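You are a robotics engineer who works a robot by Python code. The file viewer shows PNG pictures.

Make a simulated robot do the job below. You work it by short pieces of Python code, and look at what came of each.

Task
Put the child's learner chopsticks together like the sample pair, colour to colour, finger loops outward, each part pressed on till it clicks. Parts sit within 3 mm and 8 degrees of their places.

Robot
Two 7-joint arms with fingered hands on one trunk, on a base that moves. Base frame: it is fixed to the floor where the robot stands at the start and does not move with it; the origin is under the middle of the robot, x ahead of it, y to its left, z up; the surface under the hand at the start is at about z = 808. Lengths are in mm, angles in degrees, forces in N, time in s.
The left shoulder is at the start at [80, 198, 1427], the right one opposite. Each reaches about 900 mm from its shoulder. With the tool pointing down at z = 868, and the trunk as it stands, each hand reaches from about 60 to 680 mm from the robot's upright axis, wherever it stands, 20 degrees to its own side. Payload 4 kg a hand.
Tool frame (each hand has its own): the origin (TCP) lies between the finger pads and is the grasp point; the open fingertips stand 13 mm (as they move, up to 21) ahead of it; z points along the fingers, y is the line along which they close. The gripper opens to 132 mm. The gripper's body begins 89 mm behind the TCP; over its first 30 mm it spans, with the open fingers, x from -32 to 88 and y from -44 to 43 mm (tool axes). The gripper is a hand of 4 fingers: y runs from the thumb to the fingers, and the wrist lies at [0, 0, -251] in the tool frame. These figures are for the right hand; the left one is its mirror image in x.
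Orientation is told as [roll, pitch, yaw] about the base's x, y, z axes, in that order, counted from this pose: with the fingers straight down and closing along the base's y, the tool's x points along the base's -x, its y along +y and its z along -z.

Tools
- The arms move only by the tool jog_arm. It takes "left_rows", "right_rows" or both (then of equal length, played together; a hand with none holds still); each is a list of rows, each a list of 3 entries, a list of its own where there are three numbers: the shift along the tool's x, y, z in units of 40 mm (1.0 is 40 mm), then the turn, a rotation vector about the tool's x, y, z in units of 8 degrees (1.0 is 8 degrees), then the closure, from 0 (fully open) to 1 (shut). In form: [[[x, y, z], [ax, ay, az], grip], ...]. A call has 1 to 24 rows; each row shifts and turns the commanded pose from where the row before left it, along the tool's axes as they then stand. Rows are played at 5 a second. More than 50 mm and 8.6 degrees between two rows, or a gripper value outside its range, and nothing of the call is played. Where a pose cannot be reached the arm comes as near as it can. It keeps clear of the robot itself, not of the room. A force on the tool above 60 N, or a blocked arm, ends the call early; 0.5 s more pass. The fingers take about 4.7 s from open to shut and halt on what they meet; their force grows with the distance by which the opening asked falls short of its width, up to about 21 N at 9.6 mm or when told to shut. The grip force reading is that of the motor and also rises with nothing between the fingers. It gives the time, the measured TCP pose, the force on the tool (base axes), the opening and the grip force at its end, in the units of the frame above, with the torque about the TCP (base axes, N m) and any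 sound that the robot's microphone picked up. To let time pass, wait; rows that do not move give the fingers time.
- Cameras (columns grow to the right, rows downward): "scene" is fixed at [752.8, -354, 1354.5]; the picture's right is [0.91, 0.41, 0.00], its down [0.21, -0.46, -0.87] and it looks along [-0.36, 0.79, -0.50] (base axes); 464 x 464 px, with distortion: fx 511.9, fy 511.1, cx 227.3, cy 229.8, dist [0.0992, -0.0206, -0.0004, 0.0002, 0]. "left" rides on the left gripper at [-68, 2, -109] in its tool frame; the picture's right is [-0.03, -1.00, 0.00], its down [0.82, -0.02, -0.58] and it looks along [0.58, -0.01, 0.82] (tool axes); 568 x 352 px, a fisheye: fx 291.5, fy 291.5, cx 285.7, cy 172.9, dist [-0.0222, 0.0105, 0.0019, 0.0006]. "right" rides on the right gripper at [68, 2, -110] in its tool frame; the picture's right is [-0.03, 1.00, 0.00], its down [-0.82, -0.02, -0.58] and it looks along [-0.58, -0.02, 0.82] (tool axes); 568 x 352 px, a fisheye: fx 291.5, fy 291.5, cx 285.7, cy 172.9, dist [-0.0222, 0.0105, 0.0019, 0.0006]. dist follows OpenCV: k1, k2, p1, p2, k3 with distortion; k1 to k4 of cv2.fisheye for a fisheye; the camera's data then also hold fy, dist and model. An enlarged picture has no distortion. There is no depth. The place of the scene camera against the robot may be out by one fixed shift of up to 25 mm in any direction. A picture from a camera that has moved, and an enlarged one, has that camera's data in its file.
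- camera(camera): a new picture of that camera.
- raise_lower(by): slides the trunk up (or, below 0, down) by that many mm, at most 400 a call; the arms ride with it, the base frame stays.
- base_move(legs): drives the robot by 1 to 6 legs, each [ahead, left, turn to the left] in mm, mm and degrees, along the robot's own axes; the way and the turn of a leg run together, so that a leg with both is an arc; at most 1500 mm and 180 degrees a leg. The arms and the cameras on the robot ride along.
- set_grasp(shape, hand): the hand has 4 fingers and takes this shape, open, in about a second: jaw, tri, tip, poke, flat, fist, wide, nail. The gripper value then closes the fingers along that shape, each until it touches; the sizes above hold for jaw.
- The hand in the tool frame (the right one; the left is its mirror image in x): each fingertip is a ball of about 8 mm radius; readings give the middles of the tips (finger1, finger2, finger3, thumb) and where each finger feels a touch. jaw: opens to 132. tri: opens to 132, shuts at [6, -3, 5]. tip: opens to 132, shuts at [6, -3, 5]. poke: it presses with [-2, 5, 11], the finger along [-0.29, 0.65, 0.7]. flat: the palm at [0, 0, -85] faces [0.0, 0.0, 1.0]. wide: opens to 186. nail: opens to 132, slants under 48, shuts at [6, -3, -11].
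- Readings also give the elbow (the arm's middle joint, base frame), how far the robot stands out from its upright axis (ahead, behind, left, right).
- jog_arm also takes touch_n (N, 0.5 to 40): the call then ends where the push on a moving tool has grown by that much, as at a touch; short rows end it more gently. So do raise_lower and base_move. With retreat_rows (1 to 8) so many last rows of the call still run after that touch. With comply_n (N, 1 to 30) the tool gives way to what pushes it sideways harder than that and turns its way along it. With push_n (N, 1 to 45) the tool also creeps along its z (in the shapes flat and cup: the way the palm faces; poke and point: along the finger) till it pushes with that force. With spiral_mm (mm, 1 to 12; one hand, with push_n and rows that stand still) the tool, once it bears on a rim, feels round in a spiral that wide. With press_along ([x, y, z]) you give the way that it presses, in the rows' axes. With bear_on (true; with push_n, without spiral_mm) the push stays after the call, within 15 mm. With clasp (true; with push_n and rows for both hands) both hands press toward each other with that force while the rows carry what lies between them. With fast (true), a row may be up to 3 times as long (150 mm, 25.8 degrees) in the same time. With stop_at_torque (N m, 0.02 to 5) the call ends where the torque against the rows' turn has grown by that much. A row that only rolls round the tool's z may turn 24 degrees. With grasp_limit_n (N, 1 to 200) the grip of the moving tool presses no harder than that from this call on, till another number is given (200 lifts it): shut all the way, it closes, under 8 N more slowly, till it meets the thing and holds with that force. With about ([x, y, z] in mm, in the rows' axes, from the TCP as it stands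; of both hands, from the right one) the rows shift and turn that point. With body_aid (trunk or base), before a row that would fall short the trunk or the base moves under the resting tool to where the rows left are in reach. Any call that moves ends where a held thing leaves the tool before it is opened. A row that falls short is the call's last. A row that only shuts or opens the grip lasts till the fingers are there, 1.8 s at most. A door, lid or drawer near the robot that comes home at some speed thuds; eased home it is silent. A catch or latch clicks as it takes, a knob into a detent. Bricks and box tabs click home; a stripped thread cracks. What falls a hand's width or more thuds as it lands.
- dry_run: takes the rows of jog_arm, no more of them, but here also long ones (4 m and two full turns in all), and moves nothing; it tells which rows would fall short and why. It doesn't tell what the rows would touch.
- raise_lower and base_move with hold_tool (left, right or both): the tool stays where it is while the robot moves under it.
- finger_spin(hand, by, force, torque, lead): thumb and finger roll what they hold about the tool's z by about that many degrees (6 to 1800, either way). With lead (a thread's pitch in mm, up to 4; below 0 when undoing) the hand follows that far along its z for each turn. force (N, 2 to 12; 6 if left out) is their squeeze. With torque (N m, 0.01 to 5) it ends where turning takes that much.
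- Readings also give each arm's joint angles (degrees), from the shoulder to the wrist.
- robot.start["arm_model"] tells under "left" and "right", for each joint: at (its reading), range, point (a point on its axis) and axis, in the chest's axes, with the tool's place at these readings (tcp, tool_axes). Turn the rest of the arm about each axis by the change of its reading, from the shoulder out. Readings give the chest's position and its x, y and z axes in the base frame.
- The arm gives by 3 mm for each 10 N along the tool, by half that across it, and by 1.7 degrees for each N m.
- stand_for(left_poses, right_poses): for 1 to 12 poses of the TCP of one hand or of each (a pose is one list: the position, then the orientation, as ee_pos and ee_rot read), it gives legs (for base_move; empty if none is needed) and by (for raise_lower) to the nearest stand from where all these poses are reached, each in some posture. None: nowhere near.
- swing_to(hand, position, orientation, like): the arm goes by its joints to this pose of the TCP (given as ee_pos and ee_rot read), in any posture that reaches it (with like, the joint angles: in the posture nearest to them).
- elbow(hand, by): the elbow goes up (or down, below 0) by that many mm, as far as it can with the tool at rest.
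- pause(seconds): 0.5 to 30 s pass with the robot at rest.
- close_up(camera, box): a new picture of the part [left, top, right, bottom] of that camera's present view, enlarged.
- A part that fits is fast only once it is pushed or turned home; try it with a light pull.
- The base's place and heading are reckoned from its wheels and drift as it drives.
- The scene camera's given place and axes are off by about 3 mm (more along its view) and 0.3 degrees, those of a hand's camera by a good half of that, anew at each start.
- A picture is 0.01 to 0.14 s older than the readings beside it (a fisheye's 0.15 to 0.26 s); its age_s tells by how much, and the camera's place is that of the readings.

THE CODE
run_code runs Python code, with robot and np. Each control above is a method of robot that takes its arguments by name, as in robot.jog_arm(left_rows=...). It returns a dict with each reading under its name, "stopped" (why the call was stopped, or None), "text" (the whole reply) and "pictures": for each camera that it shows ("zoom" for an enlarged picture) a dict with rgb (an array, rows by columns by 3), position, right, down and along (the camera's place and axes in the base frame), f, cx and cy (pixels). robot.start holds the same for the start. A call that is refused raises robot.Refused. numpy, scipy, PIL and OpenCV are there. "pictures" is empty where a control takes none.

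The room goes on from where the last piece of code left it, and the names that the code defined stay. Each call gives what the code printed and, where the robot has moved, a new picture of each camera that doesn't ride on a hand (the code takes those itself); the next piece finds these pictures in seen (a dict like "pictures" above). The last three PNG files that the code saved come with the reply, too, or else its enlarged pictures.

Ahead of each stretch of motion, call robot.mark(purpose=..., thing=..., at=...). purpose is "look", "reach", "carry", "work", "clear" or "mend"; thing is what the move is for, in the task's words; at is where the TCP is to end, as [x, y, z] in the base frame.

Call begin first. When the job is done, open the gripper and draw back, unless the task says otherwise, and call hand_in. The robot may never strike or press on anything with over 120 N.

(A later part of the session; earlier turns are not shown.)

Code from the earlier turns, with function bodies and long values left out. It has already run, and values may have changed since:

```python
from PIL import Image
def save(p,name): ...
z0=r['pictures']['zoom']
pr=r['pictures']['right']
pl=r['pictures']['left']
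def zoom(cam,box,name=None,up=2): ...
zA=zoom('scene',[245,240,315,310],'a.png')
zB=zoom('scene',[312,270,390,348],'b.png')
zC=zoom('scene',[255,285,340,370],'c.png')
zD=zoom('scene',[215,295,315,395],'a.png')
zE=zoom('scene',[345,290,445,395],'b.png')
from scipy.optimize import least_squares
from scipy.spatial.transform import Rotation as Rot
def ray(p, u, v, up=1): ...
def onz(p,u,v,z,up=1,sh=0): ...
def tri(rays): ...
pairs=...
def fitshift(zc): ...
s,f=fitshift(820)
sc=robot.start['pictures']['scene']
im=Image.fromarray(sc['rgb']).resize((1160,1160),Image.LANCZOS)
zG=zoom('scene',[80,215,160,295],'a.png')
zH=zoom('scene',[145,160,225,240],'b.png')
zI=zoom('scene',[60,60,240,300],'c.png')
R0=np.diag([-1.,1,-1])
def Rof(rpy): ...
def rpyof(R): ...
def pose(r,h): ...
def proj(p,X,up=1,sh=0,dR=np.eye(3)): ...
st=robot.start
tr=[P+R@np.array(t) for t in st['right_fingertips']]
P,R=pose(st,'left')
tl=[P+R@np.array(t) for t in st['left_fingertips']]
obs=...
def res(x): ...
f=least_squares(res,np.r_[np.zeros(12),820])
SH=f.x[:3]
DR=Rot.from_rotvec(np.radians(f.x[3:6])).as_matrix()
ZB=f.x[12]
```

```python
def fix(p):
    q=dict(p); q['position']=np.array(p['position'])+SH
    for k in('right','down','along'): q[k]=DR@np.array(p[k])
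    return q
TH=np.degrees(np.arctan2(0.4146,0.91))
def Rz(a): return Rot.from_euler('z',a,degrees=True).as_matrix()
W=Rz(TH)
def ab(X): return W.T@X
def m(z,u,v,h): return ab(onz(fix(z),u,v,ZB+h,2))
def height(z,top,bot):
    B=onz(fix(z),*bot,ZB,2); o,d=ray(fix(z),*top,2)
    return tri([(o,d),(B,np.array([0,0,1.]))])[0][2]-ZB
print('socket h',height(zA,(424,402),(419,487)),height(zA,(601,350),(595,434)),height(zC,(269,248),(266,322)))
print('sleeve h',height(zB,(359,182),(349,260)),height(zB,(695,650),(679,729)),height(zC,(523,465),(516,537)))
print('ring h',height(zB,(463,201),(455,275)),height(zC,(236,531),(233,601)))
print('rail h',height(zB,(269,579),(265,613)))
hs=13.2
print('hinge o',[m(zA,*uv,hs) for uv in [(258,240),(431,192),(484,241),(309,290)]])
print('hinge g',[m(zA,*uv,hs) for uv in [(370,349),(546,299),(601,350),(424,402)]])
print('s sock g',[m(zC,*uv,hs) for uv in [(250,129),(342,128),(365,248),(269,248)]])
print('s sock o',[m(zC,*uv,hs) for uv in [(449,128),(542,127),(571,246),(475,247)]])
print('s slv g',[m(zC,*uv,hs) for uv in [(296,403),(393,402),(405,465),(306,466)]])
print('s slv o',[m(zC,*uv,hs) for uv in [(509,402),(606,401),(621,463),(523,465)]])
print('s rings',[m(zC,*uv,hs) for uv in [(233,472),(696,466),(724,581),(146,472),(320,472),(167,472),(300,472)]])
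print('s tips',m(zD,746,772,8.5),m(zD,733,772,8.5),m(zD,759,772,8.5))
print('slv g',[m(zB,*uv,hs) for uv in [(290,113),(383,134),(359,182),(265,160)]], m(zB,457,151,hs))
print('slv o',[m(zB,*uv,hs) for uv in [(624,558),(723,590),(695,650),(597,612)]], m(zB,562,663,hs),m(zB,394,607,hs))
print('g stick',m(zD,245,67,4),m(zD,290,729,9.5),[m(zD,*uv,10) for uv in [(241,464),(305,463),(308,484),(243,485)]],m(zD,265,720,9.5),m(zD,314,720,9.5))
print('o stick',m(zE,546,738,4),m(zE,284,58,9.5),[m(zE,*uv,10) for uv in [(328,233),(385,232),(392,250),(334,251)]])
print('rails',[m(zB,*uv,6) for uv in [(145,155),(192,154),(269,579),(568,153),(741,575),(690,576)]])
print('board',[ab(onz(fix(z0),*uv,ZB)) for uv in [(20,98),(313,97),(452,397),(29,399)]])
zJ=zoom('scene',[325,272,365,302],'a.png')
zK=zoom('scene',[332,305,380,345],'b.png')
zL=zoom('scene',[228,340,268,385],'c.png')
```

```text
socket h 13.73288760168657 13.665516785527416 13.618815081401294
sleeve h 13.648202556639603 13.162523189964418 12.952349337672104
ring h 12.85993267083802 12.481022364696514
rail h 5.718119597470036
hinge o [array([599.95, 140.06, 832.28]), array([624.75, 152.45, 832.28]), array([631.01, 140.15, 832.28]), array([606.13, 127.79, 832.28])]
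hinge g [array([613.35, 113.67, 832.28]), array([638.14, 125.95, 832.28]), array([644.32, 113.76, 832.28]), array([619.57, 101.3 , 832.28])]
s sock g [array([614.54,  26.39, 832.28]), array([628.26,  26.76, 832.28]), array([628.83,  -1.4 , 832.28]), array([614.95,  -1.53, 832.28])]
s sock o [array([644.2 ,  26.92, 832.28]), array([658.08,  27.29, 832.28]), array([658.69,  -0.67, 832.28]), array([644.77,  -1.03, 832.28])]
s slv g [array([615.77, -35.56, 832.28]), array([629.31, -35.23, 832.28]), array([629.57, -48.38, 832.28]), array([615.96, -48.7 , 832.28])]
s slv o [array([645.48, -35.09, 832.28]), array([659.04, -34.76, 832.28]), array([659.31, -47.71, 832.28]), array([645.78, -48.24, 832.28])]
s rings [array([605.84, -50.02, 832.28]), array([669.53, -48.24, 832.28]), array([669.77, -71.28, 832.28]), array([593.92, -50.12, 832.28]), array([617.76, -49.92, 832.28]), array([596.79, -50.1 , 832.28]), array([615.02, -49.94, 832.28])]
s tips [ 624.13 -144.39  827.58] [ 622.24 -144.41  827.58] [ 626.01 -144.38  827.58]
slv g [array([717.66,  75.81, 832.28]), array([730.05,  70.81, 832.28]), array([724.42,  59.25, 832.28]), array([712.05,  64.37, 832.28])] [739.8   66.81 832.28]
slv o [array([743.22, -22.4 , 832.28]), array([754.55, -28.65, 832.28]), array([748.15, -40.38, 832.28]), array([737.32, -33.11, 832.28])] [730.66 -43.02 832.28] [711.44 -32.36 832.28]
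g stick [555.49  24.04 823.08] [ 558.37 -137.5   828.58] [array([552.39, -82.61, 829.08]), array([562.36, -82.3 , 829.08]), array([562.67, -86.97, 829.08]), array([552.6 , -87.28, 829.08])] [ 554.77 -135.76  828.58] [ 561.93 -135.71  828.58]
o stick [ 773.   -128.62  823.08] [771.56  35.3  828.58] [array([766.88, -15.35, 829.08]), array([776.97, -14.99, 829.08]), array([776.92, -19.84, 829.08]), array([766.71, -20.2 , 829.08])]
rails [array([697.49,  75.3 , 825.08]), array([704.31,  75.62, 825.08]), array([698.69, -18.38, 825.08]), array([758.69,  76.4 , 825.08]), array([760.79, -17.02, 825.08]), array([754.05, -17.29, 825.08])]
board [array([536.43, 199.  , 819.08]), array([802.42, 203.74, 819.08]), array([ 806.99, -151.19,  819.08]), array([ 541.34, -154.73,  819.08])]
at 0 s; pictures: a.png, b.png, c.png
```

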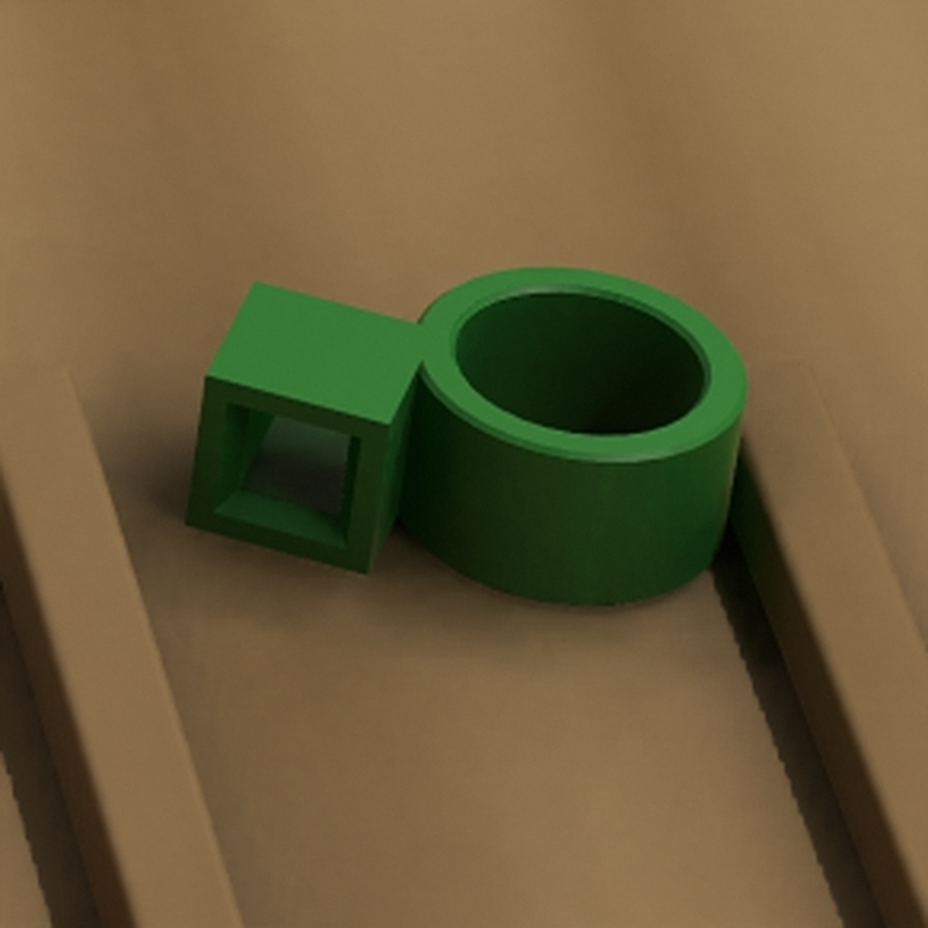

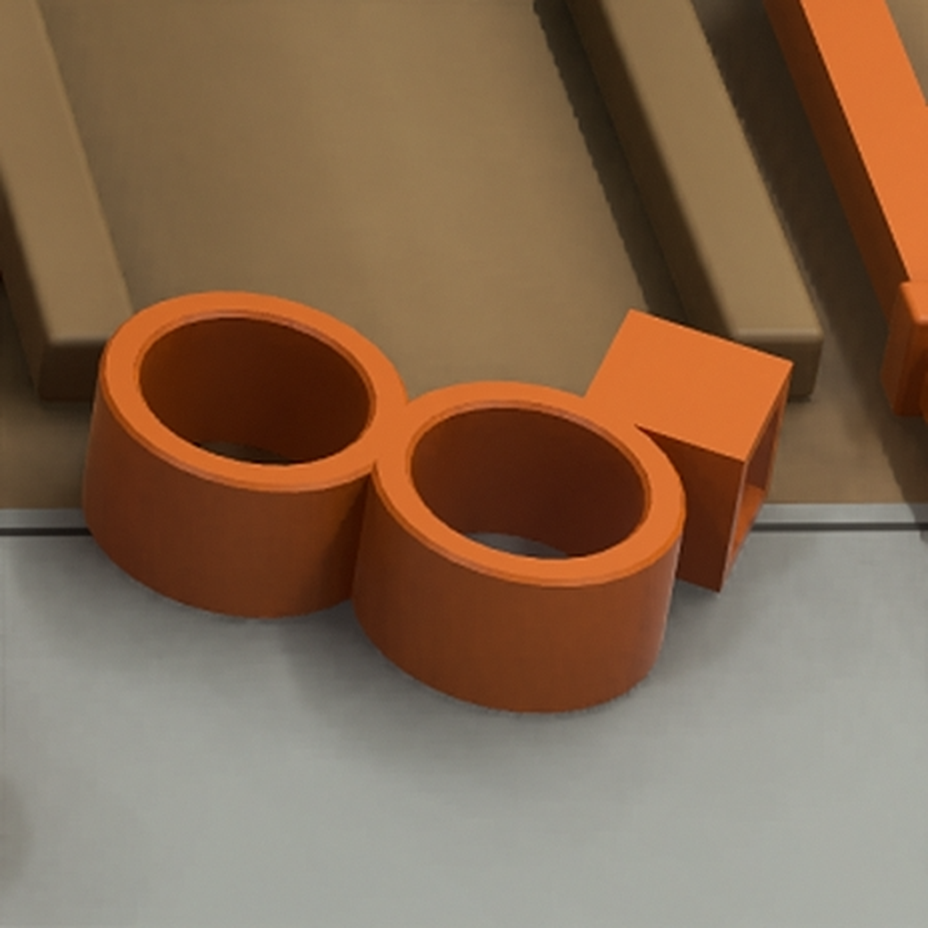

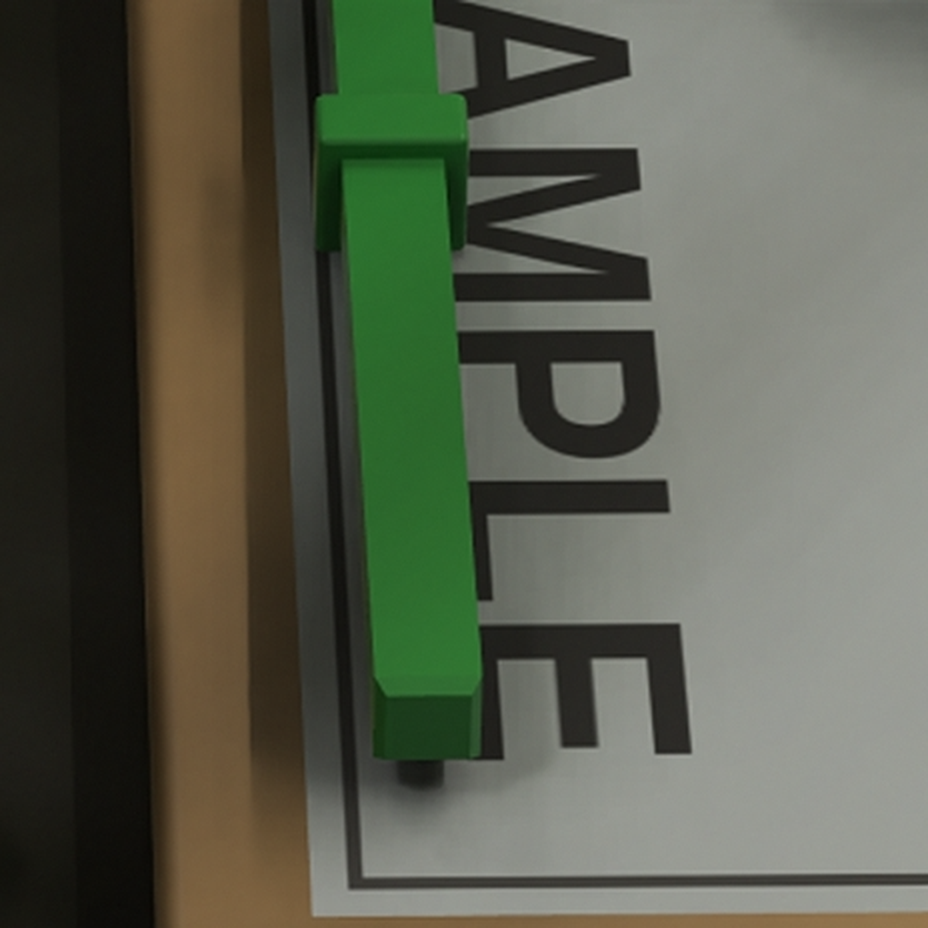

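```python
AM=st['arm_model']
def fk(h,q,full=False):
    M=AM[h]; R=np.eye(3); t=np.zeros(3); pts=[]
    for i in range(7):
        p=np.array(M['point'][i]); ax=np.array(M['axis'][i]); ax/=np.linalg.norm(ax)
        pts.append(R@p+t)
        Ri=Rot.from_rotvec(ax*np.radians(q[i]-M['at'][i])).as_matrix()
        t=t+R@(p-Ri@p); R=R@Ri
    P=R@np.array(M['tcp'])+t; Rt=R@np.array(M['tool_axes']).T
    return (P,Rt,pts) if full else (P,Rt)
def row(P0,Ra,P1,Rb,g):
    return [list(map(float,Ra.T@(P1-P0)/40)),list(map(float,Rot.from_matrix(Ra.T@Rb).as_rotvec(degrees=True)/8)),float(g)]
def rows_of(P,R,seq):
    out=[]
    for P1,R1,g in seq:
        out.append(row(P,R,P1,R1,g)); P,R=P1,R1
    return out
def Ry(a): return Rot.from_euler('y',a,degrees=True).as_matrix()
def Rx(a): return Rot.from_euler('x',a,degrees=True).as_matrix()
def G(o): return float(np.clip(1-o/132,0,1))
PL,RL=pose(st,'left'); PR,RR=pose(st,'right')
# relative test in free air ahead of the robot
for dd in (-30,-60,-90):
  for tilt in (30,45,60):
    d=Rz(dd)[:,0]; mouth=np.array([480,90,900.])
    RLt=Rz(dd)@Ry(-tilt)@R0   # left camera on the +d (upper) side
    PLt=mouth-20*d-RLt@np.array([18,0,5.])
    RRt=Rz(dd)@R0
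    for flip in (0,180):
        RRt=Rz(dd+flip)@R0
        seqR=[(mouth+d*s+Rz(dd)[:,1]*-15,RRt,G(7)) for s in (140,100,80,60,50,40,32)]
        r=robot.dry_run(left_rows=rows_of(PL,RL,[(PLt,RLt,G(40))]*7),right_rows=rows_of(PR,RR,seqR))
        print(dd,tilt,flip,r['text'][:500])
```

```text
eaches the last pose; with body_aid the robot looks for a place from which the rows are in reach)
left fingertips at the last pose, as now bent (base frame): [[521.0, 151.0, 926.0], [499.0, 164.0, 900.0], [425.0, 36.0, 900.0], [447.0, 23.0, 926.0]]
right fingertips at the last pose, as now bent (base frame): [[520.0, 132.0, 895.0],
-30 45 180 left hand would fall short: row 1, 2, 3, 4, 5, 6, 7 (row 1: joint 7 at its end (1 is at the shoulder); short by 240.0 mm and 38.0 degrees; another posture of the arm reaches the last pose; with body_aid the robot looks for a place from which the rows are in reach)
left fingertips at the last pose, as now bent (base frame): [[521.0, 151.0, 926.0], [499.0, 164.0, 900.0], [425.0, 36.0, 900.0], [447.0, 23.0, 926.0]]
right fingertips at the last pose, as now bent (base frame): [[478.0, -14.0, 895.0],
-30 60 0 left hand would fall short: row 1, 2, 3, 4, 5, 6, 7 (row 1: joint 7 at its end (1 is at the shoulder); short by 250.0 mm and 49.0 degrees; another posture of the arm reaches the last pose; with body_aid the robot looks for a place from which the rows are in reach)
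left fingertips at the last pose, as now bent (base frame): [[514.0, 155.0, 932.0], [499.0, 164.0, 900.0], [425.0, 36.0, 900.0], [441.0, 27.0, 931.0]]
right fingertips at the last pose, as now bent (base frame): [[520.0, 132.0, 895.0],
-30 60 180 left hand would fall short: row 1, 2, 3, 4, 5, 6, 7 (row 1: joint 7 at its end (1 is at the shoulder); short by 248.0 mm and 49.0 degrees; another posture of the arm reaches the last pose; with body_aid the robot looks for a place from which the rows are in reach)
left fingertips at the last pose, as now bent (base frame): [[514.0, 155.0, 932.0], [499.0, 164.0, 900.0], [425.0, 36.0, 900.0], [441.0, 27.0, 931.0]]
right fingertips at the last pose, as now bent (base frame): [[478.0, -14.0, 895.0],
-60 30 0 left hand would fall short: row 1, 2, 3, 4, 5, 6, 7 (row 1: joint 7 at its end (1 is at the shoulder); short by 152.0 mm and 30.0 degrees; another posture of the arm reaches the last pose; with body_aid the robot looks for a place from which the rows are in reach)
left fingertips at the last pose, as now bent (base frame): [[549.0, 117.0, 918.0], [533.0, 144.0, 900.0], [405.0, 70.0, 900.0], [421.0, 43.0, 918.0]]
right fingertips at the last pose, as now bent (base frame): [[537.0, 105.0, 895.0],
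-60 30 180 left hand would fall short: row 1, 2, 3, 4, 5, 6, 7 (row 1: joint 7 at its end (1 is at the shoulder); short by 154.0 mm and 29.0 degrees; another posture of the arm reaches the last pose; with body_aid the robot looks for a place from which the rows are in reach)
left fingertips at the last pose, as now bent (base frame): [[549.0, 117.0, 918.0], [533.0, 144.0, 900.0], [405.0, 70.0, 900.0], [421.0, 43.0, 918.0]]
right fingertips at the last pose, as now bent (base frame): [[427.0, 0.0, 895.0], [
-60 45 0 left hand would fall short: row 1, 2, 3, 4, 5, 6, 7 (row 1: joint 7 at its end (1 is at the shoulder); short by 172.0 mm and 38.0 degrees; another posture of the arm reaches the last pose; with body_aid the robot looks for a place from which the rows are in reach)
left fingertips at the last pose, as now bent (base frame): [[546.0, 122.0, 926.0], [533.0, 144.0, 900.0], [405.0, 70.0, 900.0], [418.0, 48.0, 926.0]]
right fingertips at the last pose, as now bent (base frame): [[537.0, 105.0, 895.0],
-60 45 180 left hand would fall short: row 1, 2, 3, 4, 5, 6, 7 (row 1: joint 7 at its end (1 is at the shoulder); short by 176.0 mm and 39.0 degrees; another posture of the arm reaches the last pose; with body_aid the robot looks for a place from which the rows are in reach)
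left fingertips at the last pose, as now bent (base frame): [[546.0, 122.0, 926.0], [533.0, 144.0, 900.0], [405.0, 70.0, 900.0], [418.0, 48.0, 926.0]]
right fingertips at the last pose, as now bent (base frame): [[427.0, 0.0, 895.0], [
-60 60 0 left hand would fall short: row 1, 2, 3, 4, 5, 6, 7 (row 1: joint 7 at its end (1 is at the shoulder); short by 179.0 mm and 44.0 degrees; another posture of the arm reaches the last pose; with body_aid the robot looks for a place from which the rows are in reach)
left fingertips at the last pose, as now bent (base frame): [[542.0, 129.0, 931.0], [533.0, 144.0, 900.0], [405.0, 70.0, 900.0], [414.0, 54.0, 931.0]]
right fingertips at the last pose, as now bent (base frame): [[537.0, 105.0, 895.0],
-60 60 180 left hand would fall short: row 1, 2, 3, 4, 5, 6, 7 (row 1: joint 7 at its end (1 is at the shoulder); short by 184.0 mm and 45.0 degrees; another posture of the arm reaches the last pose; with body_aid the robot looks for a place from which the rows are in reach)
left fingertips at the last pose, as now bent (base frame): [[542.0, 129.0, 931.0], [533.0, 144.0, 900.0], [405.0, 70.0, 900.0], [414.0, 54.0, 931.0]]
right fingertips at the last pose, as now bent (base frame): [[427.0, 0.0, 895.0], [
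-90 30 0 left hand would fall short: row 1, 2 (row 1: joint 5 at its end (1 is at the shoulder); short by 5.0 mm and 1.0 degrees; another posture of the arm reaches the last pose; with body_aid the robot looks for a place from which the rows are in reach)
left fingertips at the last pose, as now bent (base frame): [[553.0, 79.0, 918.0], [553.0, 110.0, 900.0], [405.0, 110.0, 900.0], [405.0, 79.0, 918.0]]
right fingertips at the last pose, as now bent (base frame): [[538.0, 74.0, 895.0], [538.0, 38.0, 895.
-90 30 180 left hand would fall short: row 1, 2 (row 1: joint 5 at its end (1 is at the shoulder); short by 5.0 mm and 1.0 degrees; another posture of the arm reaches the last pose; with body_aid the robot looks for a place from which the rows are in reach)
left fingertips at the last pose, as now bent (base frame): [[553.0, 79.0, 918.0], [553.0, 110.0, 900.0], [405.0, 110.0, 900.0], [405.0, 79.0, 918.0]]
right fingertips at the last pose, as now bent (base frame): [[390.0, 38.0, 895.0], [390.0, 74.0, 895.
-90 45 0 left hand would fall short: row 1, 2, 3, 4, 5, 6, 7 (row 1: joint 5 at its end (1 is at the shoulder); short by 84.0 mm and 24.0 degrees; another posture of the arm reaches the last pose; with body_aid the robot looks for a place from which the rows are in reach)
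left fingertips at the last pose, as now bent (base frame): [[553.0, 84.0, 926.0], [553.0, 110.0, 900.0], [405.0, 110.0, 900.0], [405.0, 84.0, 926.0]]
right fingertips at the last pose, as now bent (base frame): [[538.0, 74.0, 895.0], [
-90 45 180 left hand would fall short: row 1, 2, 3, 4, 5, 6, 7 (row 1: joint 5 at its end (1 is at the shoulder); short by 84.0 mm and 24.0 degrees; another posture of the arm reaches the last pose; with body_aid the robot looks for a place from which the rows are in reach)
left fingertips at the last pose, as now bent (base frame): [[553.0, 84.0, 926.0], [553.0, 110.0, 900.0], [405.0, 110.0, 900.0], [405.0, 84.0, 926.0]]
right fingertips at the last pose, as now bent (base frame): [[390.0, 38.0, 895.0], [
-90 60 0 left hand would fall short: row 1, 2, 3, 4, 5, 6, 7 (row 1: joint 5 at its end (1 is at the shoulder); short by 131.0 mm and 41.0 degrees; another posture of the arm reaches the last pose; with body_aid the robot looks for a place from which the rows are in reach)
left fingertips at the last pose, as now bent (base frame): [[553.0, 92.0, 931.0], [553.0, 110.0, 900.0], [405.0, 110.0, 900.0], [405.0, 92.0, 931.0]]
right fingertips at the last pose, as now bent (base frame): [[538.0, 74.0, 895.0], 
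-90 60 180 left hand would fall short: row 1, 2, 3, 4, 5, 6, 7 (row 1: joint 5 at its end (1 is at the shoulder); short by 131.0 mm and 41.0 degrees; another posture of the arm reaches the last pose; with body_aid the robot looks for a place from which the rows are in reach)
left fingertips at the last pose, as now bent (base frame): [[553.0, 92.0, 931.0], [553.0, 110.0, 900.0], [405.0, 110.0, 900.0], [405.0, 92.0, 931.0]]
right fingertips at the last pose, as now bent (base frame): [[390.0, 38.0, 895.0],
at 0 s; pictures: scene
```

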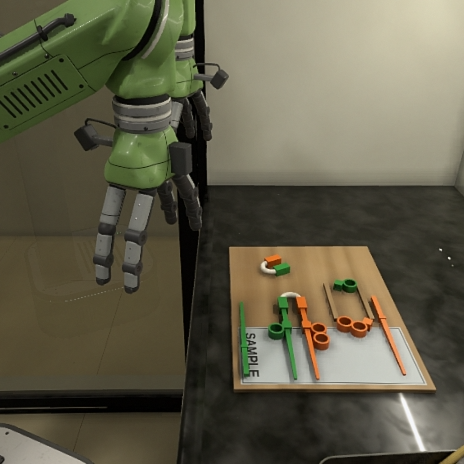

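```python
def rotm(ax,a):
    c,s=np.cos(a),np.sin(a);x,y,z=ax
    K=np.array([[0,-z,y],[z,0,-x],[-y,x,0]]);return np.eye(3)+s*K+(1-c)*K@K
MM={h:dict(p=np.array(AM[h]['point']),a=np.array([np.array(a)/np.linalg.norm(a) for a in AM[h]['axis']]),at=np.array(AM[h]['at']),rg=np.array(AM[h]['range']),tcp=np.array(AM[h]['tcp']),T=Rot.from_matrix(np.array(AM[h]['tool_axes']).T).as_matrix()) for h in AM}
def fkj(h,q):
    M=MM[h];R=np.eye(3);t=np.zeros(3);pts=[];axs=[]
    for i in range(7):
        p=M['p'][i];pts.append(R@p+t);axs.append(R@M['a'][i])
        Ri=rotm(M['a'][i],np.radians(q[i]-M['at'][i]));t=t+R@(p-Ri@p);R=R@Ri
    return R@M['tcp']+t,R@M['T'],np.array(pts),np.array(axs)
def ik(h,P,R,q0,it=60,center=0.05):
    M=MM[h];q=np.array(q0,float);mid=M['rg'].mean(1);half=(M['rg'][:,1]-M['rg'][:,0])/2
    for k in range(it):
        p,r,pts,axs=fkj(h,q)
        e=np.r_[(P-p)/250,Rot.from_matrix(R@r.T).as_rotvec()]
        J=np.vstack([np.cross(axs,p-pts).T/250,axs.T])
        Ji=J.T@np.linalg.inv(J@J.T+1e-4*np.eye(6))
        u=(q-mid)/half
        dq=Ji@e+(np.eye(7)-Ji@J)@(-center*4*u**5)*(k<it-5)
        dq*=min(1,0.4/np.abs(dq).max()) if np.abs(dq).max()>0 else 1
        q=np.clip(q+np.degrees(dq),M['rg'][:,0],M['rg'][:,1])
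    return q,np.linalg.norm(e)
def margin(h,q): return min((q-MM[h]['rg'][:,0]).min(),(MM[h]['rg'][:,1]-q).min())
def allik(h,P,R):
    sols=[]
    for s6 in(1,-1):
        best=None
        for q5,q7 in((s6*110,0),(s6*110,120),(s6*110,-120),(-s6*110,100),(-s6*110,-100)):
            q,e=ik(h,P,R,[0,10,40,70,q5,s6*110,q7],40)
            if e<2e-3 and (best is None or margin(h,q)>margin(h,best)): best=q
        sols.append(None if best is None else np.round(best).astype(int).tolist())
    return sols
def tochest(P,R,c,psi,z=1426): # all in ab frame
    return Rz(-psi)@(np.array(P)-np.array([c[0],c[1],z])),Rz(-psi)@R
for c,psi in(((130,0),0),):
  for tilt in(35,55):
    for flip in(0,180):
      for dd,pos in((26.5,(618,125)),(-15,(580,150)),(-50,(580,130)),(-90,(600,130))):
        Rt=Rz(dd)@Ry(-tilt)@Rz(flip)@R0
        print(c,psi,'tilt',tilt,'flip',flip,'d',dd,allik('left',*tochest([*pos,840],Rt,c,psi)))
for yaw in range(-180,180,30):
    print(yaw,allik('right',*tochest([700,30,832],Rz(yaw)@R0,(130,0),0)),allik('left',*tochest([700,30,832],Rz(yaw)@R0,(130,0),0)))
```

```text
(130, 0) 0 tilt 35 flip 0 d 26.5 [[-26, -12, 14, 85, 128, 79, -53], [-26, -6, 3, 92, -6, -81, 171]]
(130, 0) 0 tilt 35 flip 0 d -15 [None, [-2, -25, 13, 98, 26, -61, 90]]
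(130, 0) 0 tilt 35 flip 0 d -50 [None, [9, -17, 15, 89, 56, -83, 49]]
(130, 0) 0 tilt 35 flip 0 d -90 [None, [11, 4, 14, 66, 71, -112, 24]]
(130, 0) 0 tilt 35 flip 180 d 26.5 [[-26, -12, 14, 85, 128, 79, 126], [-26, -18, 27, 76, -8, -77, -8]]
(130, 0) 0 tilt 35 flip 180 d -15 [None, [-2, -25, 14, 97, 26, -61, -90]]
(130, 0) 0 tilt 35 flip 180 d -50 [[9, -42, 72, 41, -163, 68, -3], [9, -26, 33, 77, 55, -80, -134]]
(130, 0) 0 tilt 35 flip 180 d -90 [None, [11, 9, 4, 73, 72, -114, -154]]
(130, 0) 0 tilt 55 flip 0 d 26.5 [[-36, -18, 21, 71, 103, 69, -21], [-36, -33, 68, 26, -51, -61, -151]]
(130, 0) 0 tilt 55 flip 0 d -15 [[2, -31, 12, 91, -148, 27, -143], [2, -28, 5, 95, 44, -27, 52]]
(130, 0) 0 tilt 55 flip 0 d -50 [[21, -37, 63, 37, 83, -70, 5], [21, -17, 11, 81, 80, -78, 21]]
(130, 0) 0 tilt 55 flip 0 d -90 [[20, 9, 31, 23, -164, 108, 112], [20, 14, 11, 44, 88, -114, 9]]
(130, 0) 0 tilt 55 flip 180 d 26.5 [[-36, -9, 1, 84, 104, 70, 156], [-36, -25, 38, 58, -42, -67, 20]]
(130, 0) 0 tilt 55 flip 180 d -15 [[2, -35, 21, 85, -146, 26, 35], [2, -30, 10, 92, 45, -27, -129]]
(130, 0) 0 tilt 55 flip 180 d -50 [[21, -32, 45, 56, -140, 74, -28], [21, -38, 66, 34, -135, 70, -35]]
(130, 0) 0 tilt 55 flip 180 d -90 [None, [20, 19, -2, 53, 89, -115, -169]]
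-180 [[-25, 46, 1, 23, 24, -83, 139], [-25, 47, -2, 26, 24, -84, 139]] [[-19, 36, 0, 43, 152, 95, 80], [-19, 32, 10, 35, 28, -93, -44]]
-150 [[-25, 48, -5, 28, 155, 85, -120], [-25, 47, -3, 27, 24, -84, 109]] [[-19, 36, 0, 43, 152, 95, 110], [-19, 32, 11, 34, 28, -92, -14]]
-120 [[-25, 47, -4, 28, 156, 85, -150], [-25, 47, -3, 27, 24, -84, 79]] [[-19, 36, -1, 44, 151, 95, 140], [-19, 32, 11, 34, 28, -92, 16]]
-90 [None, [-25, 47, -3, 27, 24, -84, 49]] [[-19, 37, -2, 45, 151, 95, 170], [-19, 32, 9, 36, 28, -93, 46]]
-60 [[-25, 48, -6, 29, 155, 85, 150], [-25, 47, -3, 27, 24, -84, 19]] [[-19, 32, 9, 36, 152, 93, -159], [-19, 33, 6, 38, 28, -94, 77]]
-30 [[-25, 48, -6, 29, 155, 85, 120], [-25, 47, -3, 27, 24, -84, -11]] [[-19, 34, 4, 40, 152, 94, -130], [-19, 33, 9, 36, 28, -93, 106]]
0 [[-25, 48, -5, 29, 155, 85, 90], [-25, 47, -3, 27, 24, -84, -41]] [[-19, 35, 2, 42, 152, 95, -100], [-19, 34, 6, 39, 28, -94, 137]]
30 [[-25, 48, -5, 29, 155, 85, 60], [-25, 47, -3, 27, 24, -84, -71]] [[-19, 35, 1, 42, 152, 95, -70], [-19, 30, 20, 25, 26, -89, 165]]
60 [[-25, 48, -5, 29, 155, 85, 30], [-25, 47, -4, 27, 24, -84, -101]] [[-19, 35, 1, 42, 152, 95, -40], [-19, 36, 0, 43, 29, -95, -163]]
90 [[-25, 48, -5, 29, 155, 85, 0], [-25, 48, -4, 28, 24, -84, -131]] [[-19, 36, 1, 43, 152, 95, -10], [-19, 34, 4, 41, 28, -94, -133]]
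120 [[-25, 48, -5, 29, 155, 85, -30], [-25, 48, -5, 29, 24, -85, -161]] [[-19, 36, 1, 43, 152, 95, 20], [-19, 34, 6, 38, 28, -94, -103]]
150 [[-25, 48, -5, 29, 155, 85, -60], [-25, 46, 1, 23, 24, -83, 169]] [[-19, 36, 1, 43, 152, 95, 50], [-19, 33, 9, 36, 28, -93, -74]]
at 0 s; pictures: none, as the robot has not moved
```

```python
def dv(a): return Rz(a)[:,0]
def lv(a): return Rz(a)[:,1]
def Lpose(mouth,dd,tilt,back=19,h=8.5):
    R=Rz(dd)@Ry(-tilt)@Rz(180)@R0
    return np.array([mouth[0],mouth[1],ZB+h])-back*dv(dd)-R@np.array([-18,0,5.]),R
def Rp(x,y,yaw,h=13): return np.array([x,y,ZB+h]),Rz(yaw)@R0
def evalstand(c,psi,z,dd,mouth,tilt=45,verbose=False):
    mo=np.array([*mouth,0.])
    L=[Lpose((634.5,133.1),26.5,tilt),Lpose(mouth,dd,tilt)]
    Rr=[(Rp(557.5,-85,-89),150),(Rp(*(mo+32*dv(dd)-15*lv(dd))[:2],180+dd),-70),(Rp(772,-18,90),-20),(Rp(756,60,156),-80),
        (Rp(*(mo+165*dv(dd)-50*lv(dd))[:2],90+dd),0),(Rp(712,-54,61),10),(Rp(*(mo+175*dv(dd)+50*lv(dd))[:2],270+dd,50),-160),(Rp(*(mo+60*dv(dd)+50*lv(dd))[:2],270+dd),-150)]
    ms=[]
    for P,R in L:
        q,e=ik('left',*tochest(P,R,c,psi,z),[-26,-12,14,85,128,79,126],40); ms.append(margin('left',q) if e<2e-3 else -e*100)
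        if verbose: print('L',q.round(),e)
    for (P,R),q7 in Rr:
        q,e=ik('right',*tochest(P,R,c,psi,z),[-25,30,10,40,150,95,q7],40); ms.append(margin('right',q) if e<2e-3 else -e*100)
        if verbose: print('R',q.round(),e)
    return np.array(ms)
for cb in(40,100):
  for psi in(0,10):
    for z in(1426,1340):
      for dd,mouth in((-5,(592,142)),(-15,(595,165))):
        print(cb,psi,z,dd,evalstand((140,cb),psi,z,dd,mouth).round())
# base outline from left camera picture
for uv in [(660,120),(690,97),(780,100),(870,120),(905,170),(650,200),(660,300)]:
    print([ab(onz(pl,*uv,zz,2)).round()[:2] for zz in(200,300)])
print('handles',[ab(onz(pr,*uv,zz,2)).round() for uv in[(655,65),(680,100)] for zz in(650,720)])
```

```text
40 0 1426 -5 [ 29.  16.  20.  15.  -9. -12. -13.  14. -28.  -6.]
40 0 1426 -15 [ 29. -29.  20.  14.  -9. -12.  -9.  14. -28. -10.]
40 0 1340 -5 [ 38.  16.  27.  25.  17.  15.  14.  25. -19.   3.]
40 0 1340 -15 [ 38. -16.  27.  25.  17.  15.  17.  25. -18.  14.]
40 10 1426 -5 [ 30.  15.  22.  18.  10.   8.   7.  17. -15.   9.]
40 10 1426 -15 [ 30. -25.  22.  17.  10.   8.  10.  17. -15.  10.]
40 10 1340 -5 [38. 16. 27. 27. 22. 21. 21. 27. -0.  2.]
40 10 1340 -15 [ 38. -11.  27.  27.  22.  21.  22.  27.  -1.  12.]
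100 0 1426 -5 [ 25.  29.  23.  17. -12. -10. -11.  15. -19.   3.]
100 0 1426 -15 [ 25.   4.  23.  17. -12. -10.  -1.  15. -19.  10.]
100 0 1340 -5 [ 38.  29.  29.  27.  19.  19.  19.  25. -22.  -4.]
100 0 1340 -15 [ 38.   8.  29.  27.  19.  19.  20.  25. -14.   6.]
100 10 1426 -5 [ 25.  26.  23.  19.  12.  12.  12.  17. -14.   1.]
100 10 1426 -15 [ 25.   4.  23.  19.  12.  12.  13.  17. -15.  12.]
100 10 1340 -5 [ 37.  26.  28.  28.  23.  23.  23.  27. -13.  -4.]
100 10 1340 -15 [37.  7. 28. 28. 23. 23. 24. 27. -1.  6.]
[array([260., 137.]), array([287., 143.])]
[array([280.,  78.]), array([305.,  90.])]
[array([227., -66.]), array([257., -39.])]
[array([ 145., -222.]), array([ 184., -178.])]
[array([  30., -276.]), array([  82., -226.])]
[array([133., 201.]), array([174., 200.])]
[array([-62., 250.]), array([ -0., 243.])]
handles [array([467., -57., 650.]), array([454., -62., 720.]), array([503., -50., 650.]), array([485., -56., 720.])]
at 0 s; pictures: none, as the robot has not moved
```

```python
c,psi,z=(165,60),8,1320
evalstand(c,psi,z,-5,(592,142),verbose=True)
for P,R,q7 in [(*Rp(730,-22,241),-160),(*Rp(730,-22,231),-160),(*Rp(730,-22,251),170),(*Rp(770,176,85),0)]:
    q,e=ik('right',*tochest(P,R,c,psi,z),[-25,30,10,40,150,95,q7],60);print(q.round(),e)
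r=robot.dry_run(left_rows=[[[0,0,0],[0,0,0],0]]);print(r.keys(),r['text'])
```

```text
L [-49.  -9.  15.  97. 108. 100. 124.] 1.0003409218258111e-15
L [-37. -28.  13. 116. 141.  70.  99.] 1.5491070200228852e-15
R [ -0. -29.  41.  97. 126. 141. 133.] 1.1622816284865642e-15
R [-27.  -5.  47.  60. 134. 128. -95.] 8.326141323653268e-16
R [ -4.  21.  25.  53. 138. 122. -30.] 2.0013663670848164e-16
R [-13.  23.  23.  51. 138. 121. -87.] 1.2416971236411178e-15
R [-15.  25.  22.  51. 139. 121. -14.] 5.677845088669584e-16
R [ -1.   1.  42.  60. 134. 128.  -8.] 4.98101568024775e-16
R [ -23.   42.   29.   15.  147.  104. -172.] 0.08384290887501704
R [ -31.    8.   58.   24.  145.  110. -171.] 8.446427029866507e-16
[  -5.   -1.   68.   22.  145.  109. -172.] 0.02288532887380381
[  -5.   -0.   65.   27.  144.  111. -165.] 1.3130062673288534e-15
[ -5.  22.   4.  80. 129. 136. 161.] 1.0543955670645746e-15
[-23.  50.   0.  37. 146. 106.   3.] 1.6932902142731131e-15
dict_keys(['stopped', 'text', 'every row is in reach', 'left fingertips at the last pose, as now bent (base frame)', 'pictures']) every row is in reach
left fingertips at the last pose, as now bent (base frame): [[336.0, 451.0, 1016.0], [300.0, 451.0, 1016.0], [300.0, 303.0, 1016.0], [336.0, 303.0, 1016.0]]
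at 0 s; pictures: scene
```

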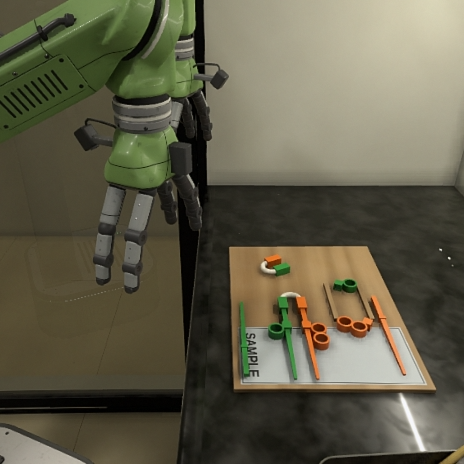

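```python
from scipy.spatial.transform import Slerp
S=dict(st)
def upd(r):
    for k,v in r.items():
        if k not in('pictures',): S[k]=v
    return r
def cur(h):
    P,R=pose(S,h); return W.T@P,W.T@R
def brief(r,hs=('left','right')):
    print('t',r.get('t'),'stopped',r.get('stopped'))
    for h in hs:
        P,R=cur(h); print(h,'P',P,'rpy',rpyof(R),'F',W.T@np.array(S[h+'_ft_force']),'T',W.T@np.array(S[h+'_torque']),'open',S[h+'_opening'],'gf',S[h+'_finger_force'],'\n  tips',S[h+'_fingertips'],'q',S[h+'_joint angles'])
    known=set(st.keys())
    for k in r:
        if k not in known: print(' ',k,':',r[k])
def mark(purpose,thing,P): robot.mark(purpose=purpose,thing=thing,at=[float(v) for v in W@np.array(P)])
def interp(Pa,Ra,ga,Pb,Rb,gb,n,ease=True):
    sl=Slerp([0,1],Rot.from_matrix([Ra,Rb]));out=[]
    for t in prof(n,ease): out.append((Pa+(Pb-Pa)*t,sl(t).as_matrix(),ga+(gb-ga)*t))
    return out
def prof(n,ease=True):
    w=np.ones(n)
    if ease and n>=6: w[0]=w[-1]=0.35;w[1]=w[-2]=0.75
    elif ease and n>=3: w[0]=w[-1]=0.6
    return np.clip(np.cumsum(w)/w.sum(),0,1)
C=(165,60);PSI=8;ZC=1326
PLg,RLg=Lpose((634.5,133.1),26.5,45,back=20)
PLh=PLg+np.array([0,0,85])-25*dv(26.5)
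PRh,RRh=Rp(557.5,-85,-89,h=95)
def now_equiv(P,R):
    p,r=tochest(P,R,C,PSI,ZC); return W.T@(p+np.array(st['chest position'])),W.T@r
mark('reach','hinge of the chopsticks',PLg)
r=upd(robot.set_grasp(shape='tip',hand='left')); print(r['text'])
pL,rL=now_equiv(PLh,RLg); pR,rR=now_equiv(PRh,RRh)
sL=interp(*cur('left'),0,pL,rL,G(66),17); sR=interp(*cur('right'),0,pR,rR,G(45),17)
print(robot.dry_run(left_rows=rows_of(*cur('left'),sL),right_rows=rows_of(*cur('right'),sR))['text'])
save(robot.camera(camera='left')['pictures']['left'],'a.png')
```

```text
t: 0.9
left_ee_pos: [318.7, 377.5, 1021.0]
left_ee_rot: [-0.1, 0.1, -0.1]
left_ft_force: [0.5, 0.7, 0.3]
left_torque: [-0.01, -0.02, 0.01]
left_opening: 131.9
left_finger_force: 0.0
left_shape: tip
left_fingertips: [[-18.2, 73.9, 5.4], [18.1, 74.4, 5.2], [17.3, -74.6, 4.8], [-18.0, -74.8, 5.1]]
left_joint angles: [37.1, -40.1, 70.5, 85.7, 112.2, 156.9, 165.1]
left_elbow: [87.0, 204.2, 1172.8]
right_ee_pos: [453.2, 74.1, 1021.0]
right_ee_rot: [-0.2, 0.0, -0.1]
right_ft_force: [-0.7, -0.3, 0.1]
right_torque: [0.01, 0.01, -0.02]
right_opening: 131.9
right_finger_force: 0.1
right_shape: jaw
right_fingertips: [[18.2, 73.9, 5.2], [-17.9, 73.4, 4.0], [-17.9, -73.3, 4.9], [17.9, -73.6, 5.3]]
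right_joint angles: [-35.9, 7.4, 39.5, 68.9, 112.7, 156.3, 58.7]
right_elbow: [214.9, -98.5, 1170.3]
trunk travel left (down, up): [-836.0, 4.0]
robot x, y, heading: [1.9, 6.6, -0.1]
stands out: [512.0, 275.0, 461.0, 291.0]
chest position: [1.8, 1.2, 1425.9]
chest axes: [[1.0, 0.0, -0.0014], [0.0, 1.0, -0.001], [0.0014, 0.001, 1.0]]
every row is in reach
left fingertips at the last pose, as now bent (base frame): [[458.0, -76.0, 1012.0], [482.0, -68.0, 1038.0], [435.0, 72.0, 1038.0], [411.0, 64.0, 1012.0]]
right fingertips at the last pose, as now bent (base frame): [[446.0, -190.0, 1008.0], [442.0, -226.0, 1008.0], [295.0, -208.0, 1008.0], [299.0, -173.0, 1008.0]]
at 1 s; pictures: scene, a.png
```

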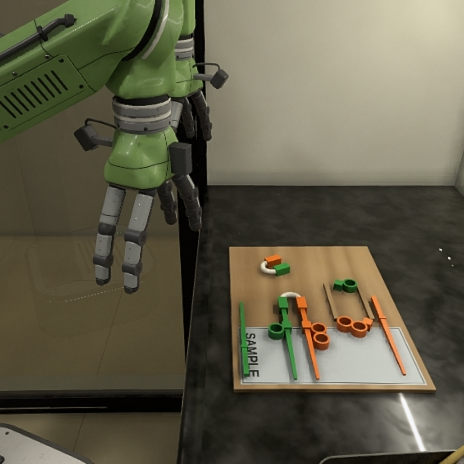

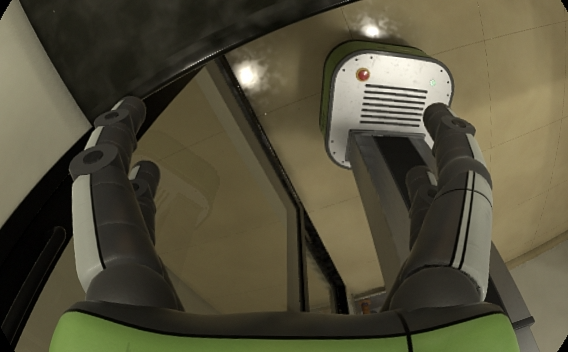

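```python
mark('reach','hinge and green chopstick',pL)
r=upd(robot.jog_arm(left_rows=rows_of(*cur('left'),sL),right_rows=rows_of(*cur('right'),sR))); brief(r); print(r['stands out'],r['left_elbow'],r['right_elbow'],r['chest position'])
print(pL,rpyof(rL),pR,rpyof(rR))
def snap(cam,name,g=0.7):
    p=robot.camera(camera=cam)['pictures'][cam]
    im=Image.fromarray(p['rgb']); im.resize((im.width*2,im.height*2),Image.LANCZOS).point(lambda x:255*(x/255)**g).save(name); return p
snap('left','a.png');snap('right','b.png');
```

```text
Traceback (most recent call last):
  File "code14", line 3, in <module>
    r=upd(robot.jog_arm(left_rows=rows_of(*cur('left'),sL),right_rows=rows_of(*cur('right'),sR))); brief(r); print(r['stands out'],r['left_elbow'],r['right_elbow'],r['chest position'])
          ~~~~~~~~~~~~~^^^^^^^^^^^^^^^^^^^^^^^^^^^^^^^^^^^^^^^^^^^^^^^^^^^^^^^^^^^^^^^^^^^^^^^^^
Refused: row 3 steps farther than a row can; nothing moved
at 1 s; pictures: scene
```

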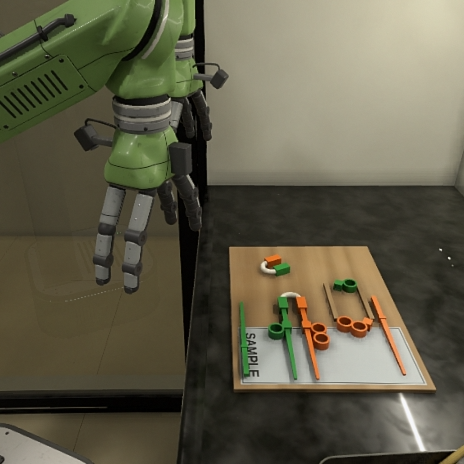

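```python
sL=interp(*cur('left'),0,pL,rL,G(66),23); sR=interp(*cur('right'),0,pR,rR,G(45),23)
t=robot.dry_run(left_rows=rows_of(*cur('left'),sL),right_rows=rows_of(*cur('right'),sR))['text'];print(t[:200])
assert t.startswith('every row')
r=upd(robot.jog_arm(left_rows=rows_of(*cur('left'),sL),right_rows=rows_of(*cur('right'),sR))); brief(r); print(r['stands out'],r['left_elbow'],r['right_elbow'],r['chest position'])
print(pL,rpyof(rL),pR,rpyof(rR))
def snap(cam,name,g=0.7):
    p=robot.camera(camera=cam)['pictures'][cam]
    im=Image.fromarray(p['rgb']); im.resize((im.width*2,im.height*2),Image.LANCZOS).point(lambda x:255*(x/255)**g).save(name); return p
snap('left','a.png');snap('right','b.png');
```

```text
every row is in reach
left fingertips at the last pose, as now bent (base frame): [[458.0, -76.0, 1012.0], [482.0, -68.0, 1038.0], [435.0, 72.0, 1038.0], [411.0, 64.0, 1012.0]]
right fingertips at the
t 6.8 stopped None
left P [ 402.65 -187.62 1028.8 ] rpy [ -0.3   45.1  174.11] F [-0.46 -1.   -0.1 ] T [-0.   -0.01  0.  ] open 65.1 gf 0.1 
  tips [[-18.1, 40.9, 4.8], [17.5, 41.3, 5.7], [17.8, -40.9, 5.4], [-17.9, -40.1, 5.6]] q [-53.3, -22.9, 43.0, 91.2, 99.8, 114.0, 114.9]
right P [ 254.78 -335.86 1014.3 ] rpy [   0.      0.5  -121.29] F [-0.36 -0.06 -0.3 ] T [-0.02  0.02  0.  ] open 45.7 gf 0.0 
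  tips [[17.5, 31.1, 5.1], [-18.0, 30.7, 4.9], [-18.4, -29.7, 5.4], [17.7, -30.1, 5.2]] q [0.7, -35.9, 59.9, 93.7, 107.5, 162.6, 113.3]
  left joints allow a turn about the tool's z of : [300.0, -60.0]
  right joints allow a turn about the tool's z of : [60.0, -310.0]
[485.0, 275.0, 332.0, 275.0] [93.4, 173.4, 1131.7] [84.3, -195.1, 1154.1] [1.5, -0.4, 1429.2]
[ 401.88 -186.52 1028.74] [  0.    45.   174.01] [ 255.38 -332.85 1013.98] [   0.      0.   -121.49]
at 7 s; pictures: scene, a.png, b.png
```

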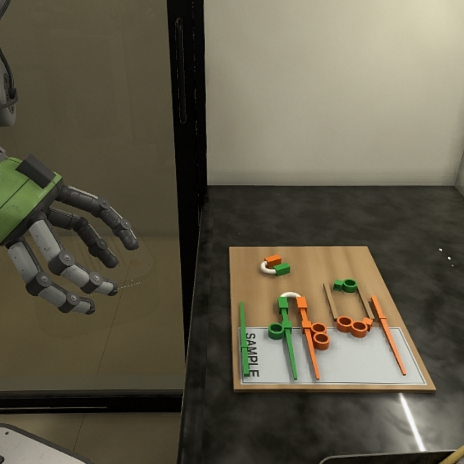

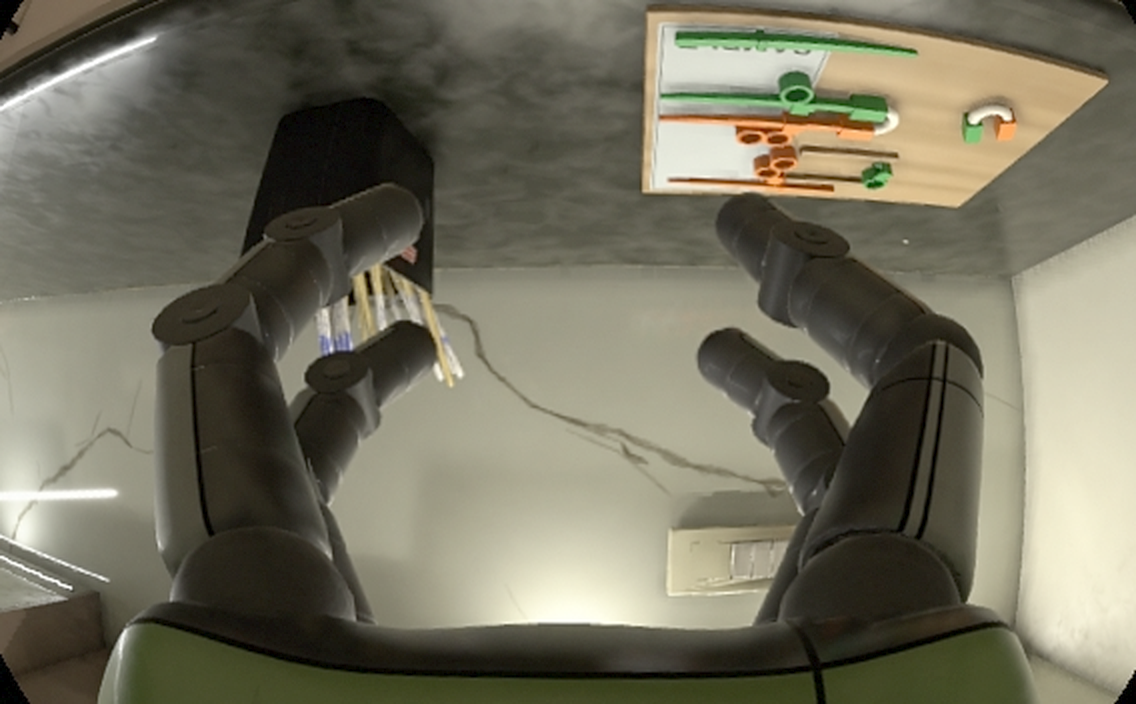

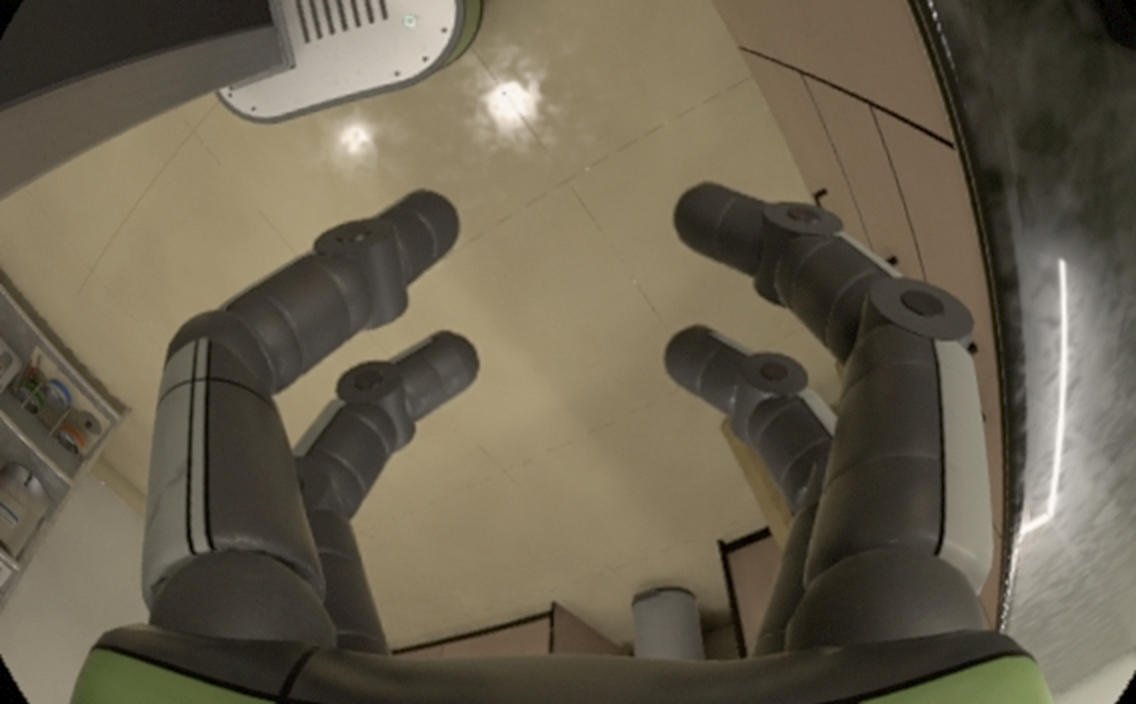

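```python
zM=zoom('left',[315,0,525,110],'a.png')
zN=zoom('scene',[0,180,150,330],'b.png')
zO=zoom('right',[130,60,450,260],'c.png')
Image.open('c.png').point(lambda x:255*(x/255)**0.6).save('c.png');Image.open('b.png').point(lambda x:255*(x/255)**0.7).save('b.png')
SO=dict(S)
print(zM['rgb'].shape,zO['rgb'].shape)
```

```text
(568, 568, 3) (568, 568, 3)
at 7 s; pictures: a.png, c.png, b.png
```

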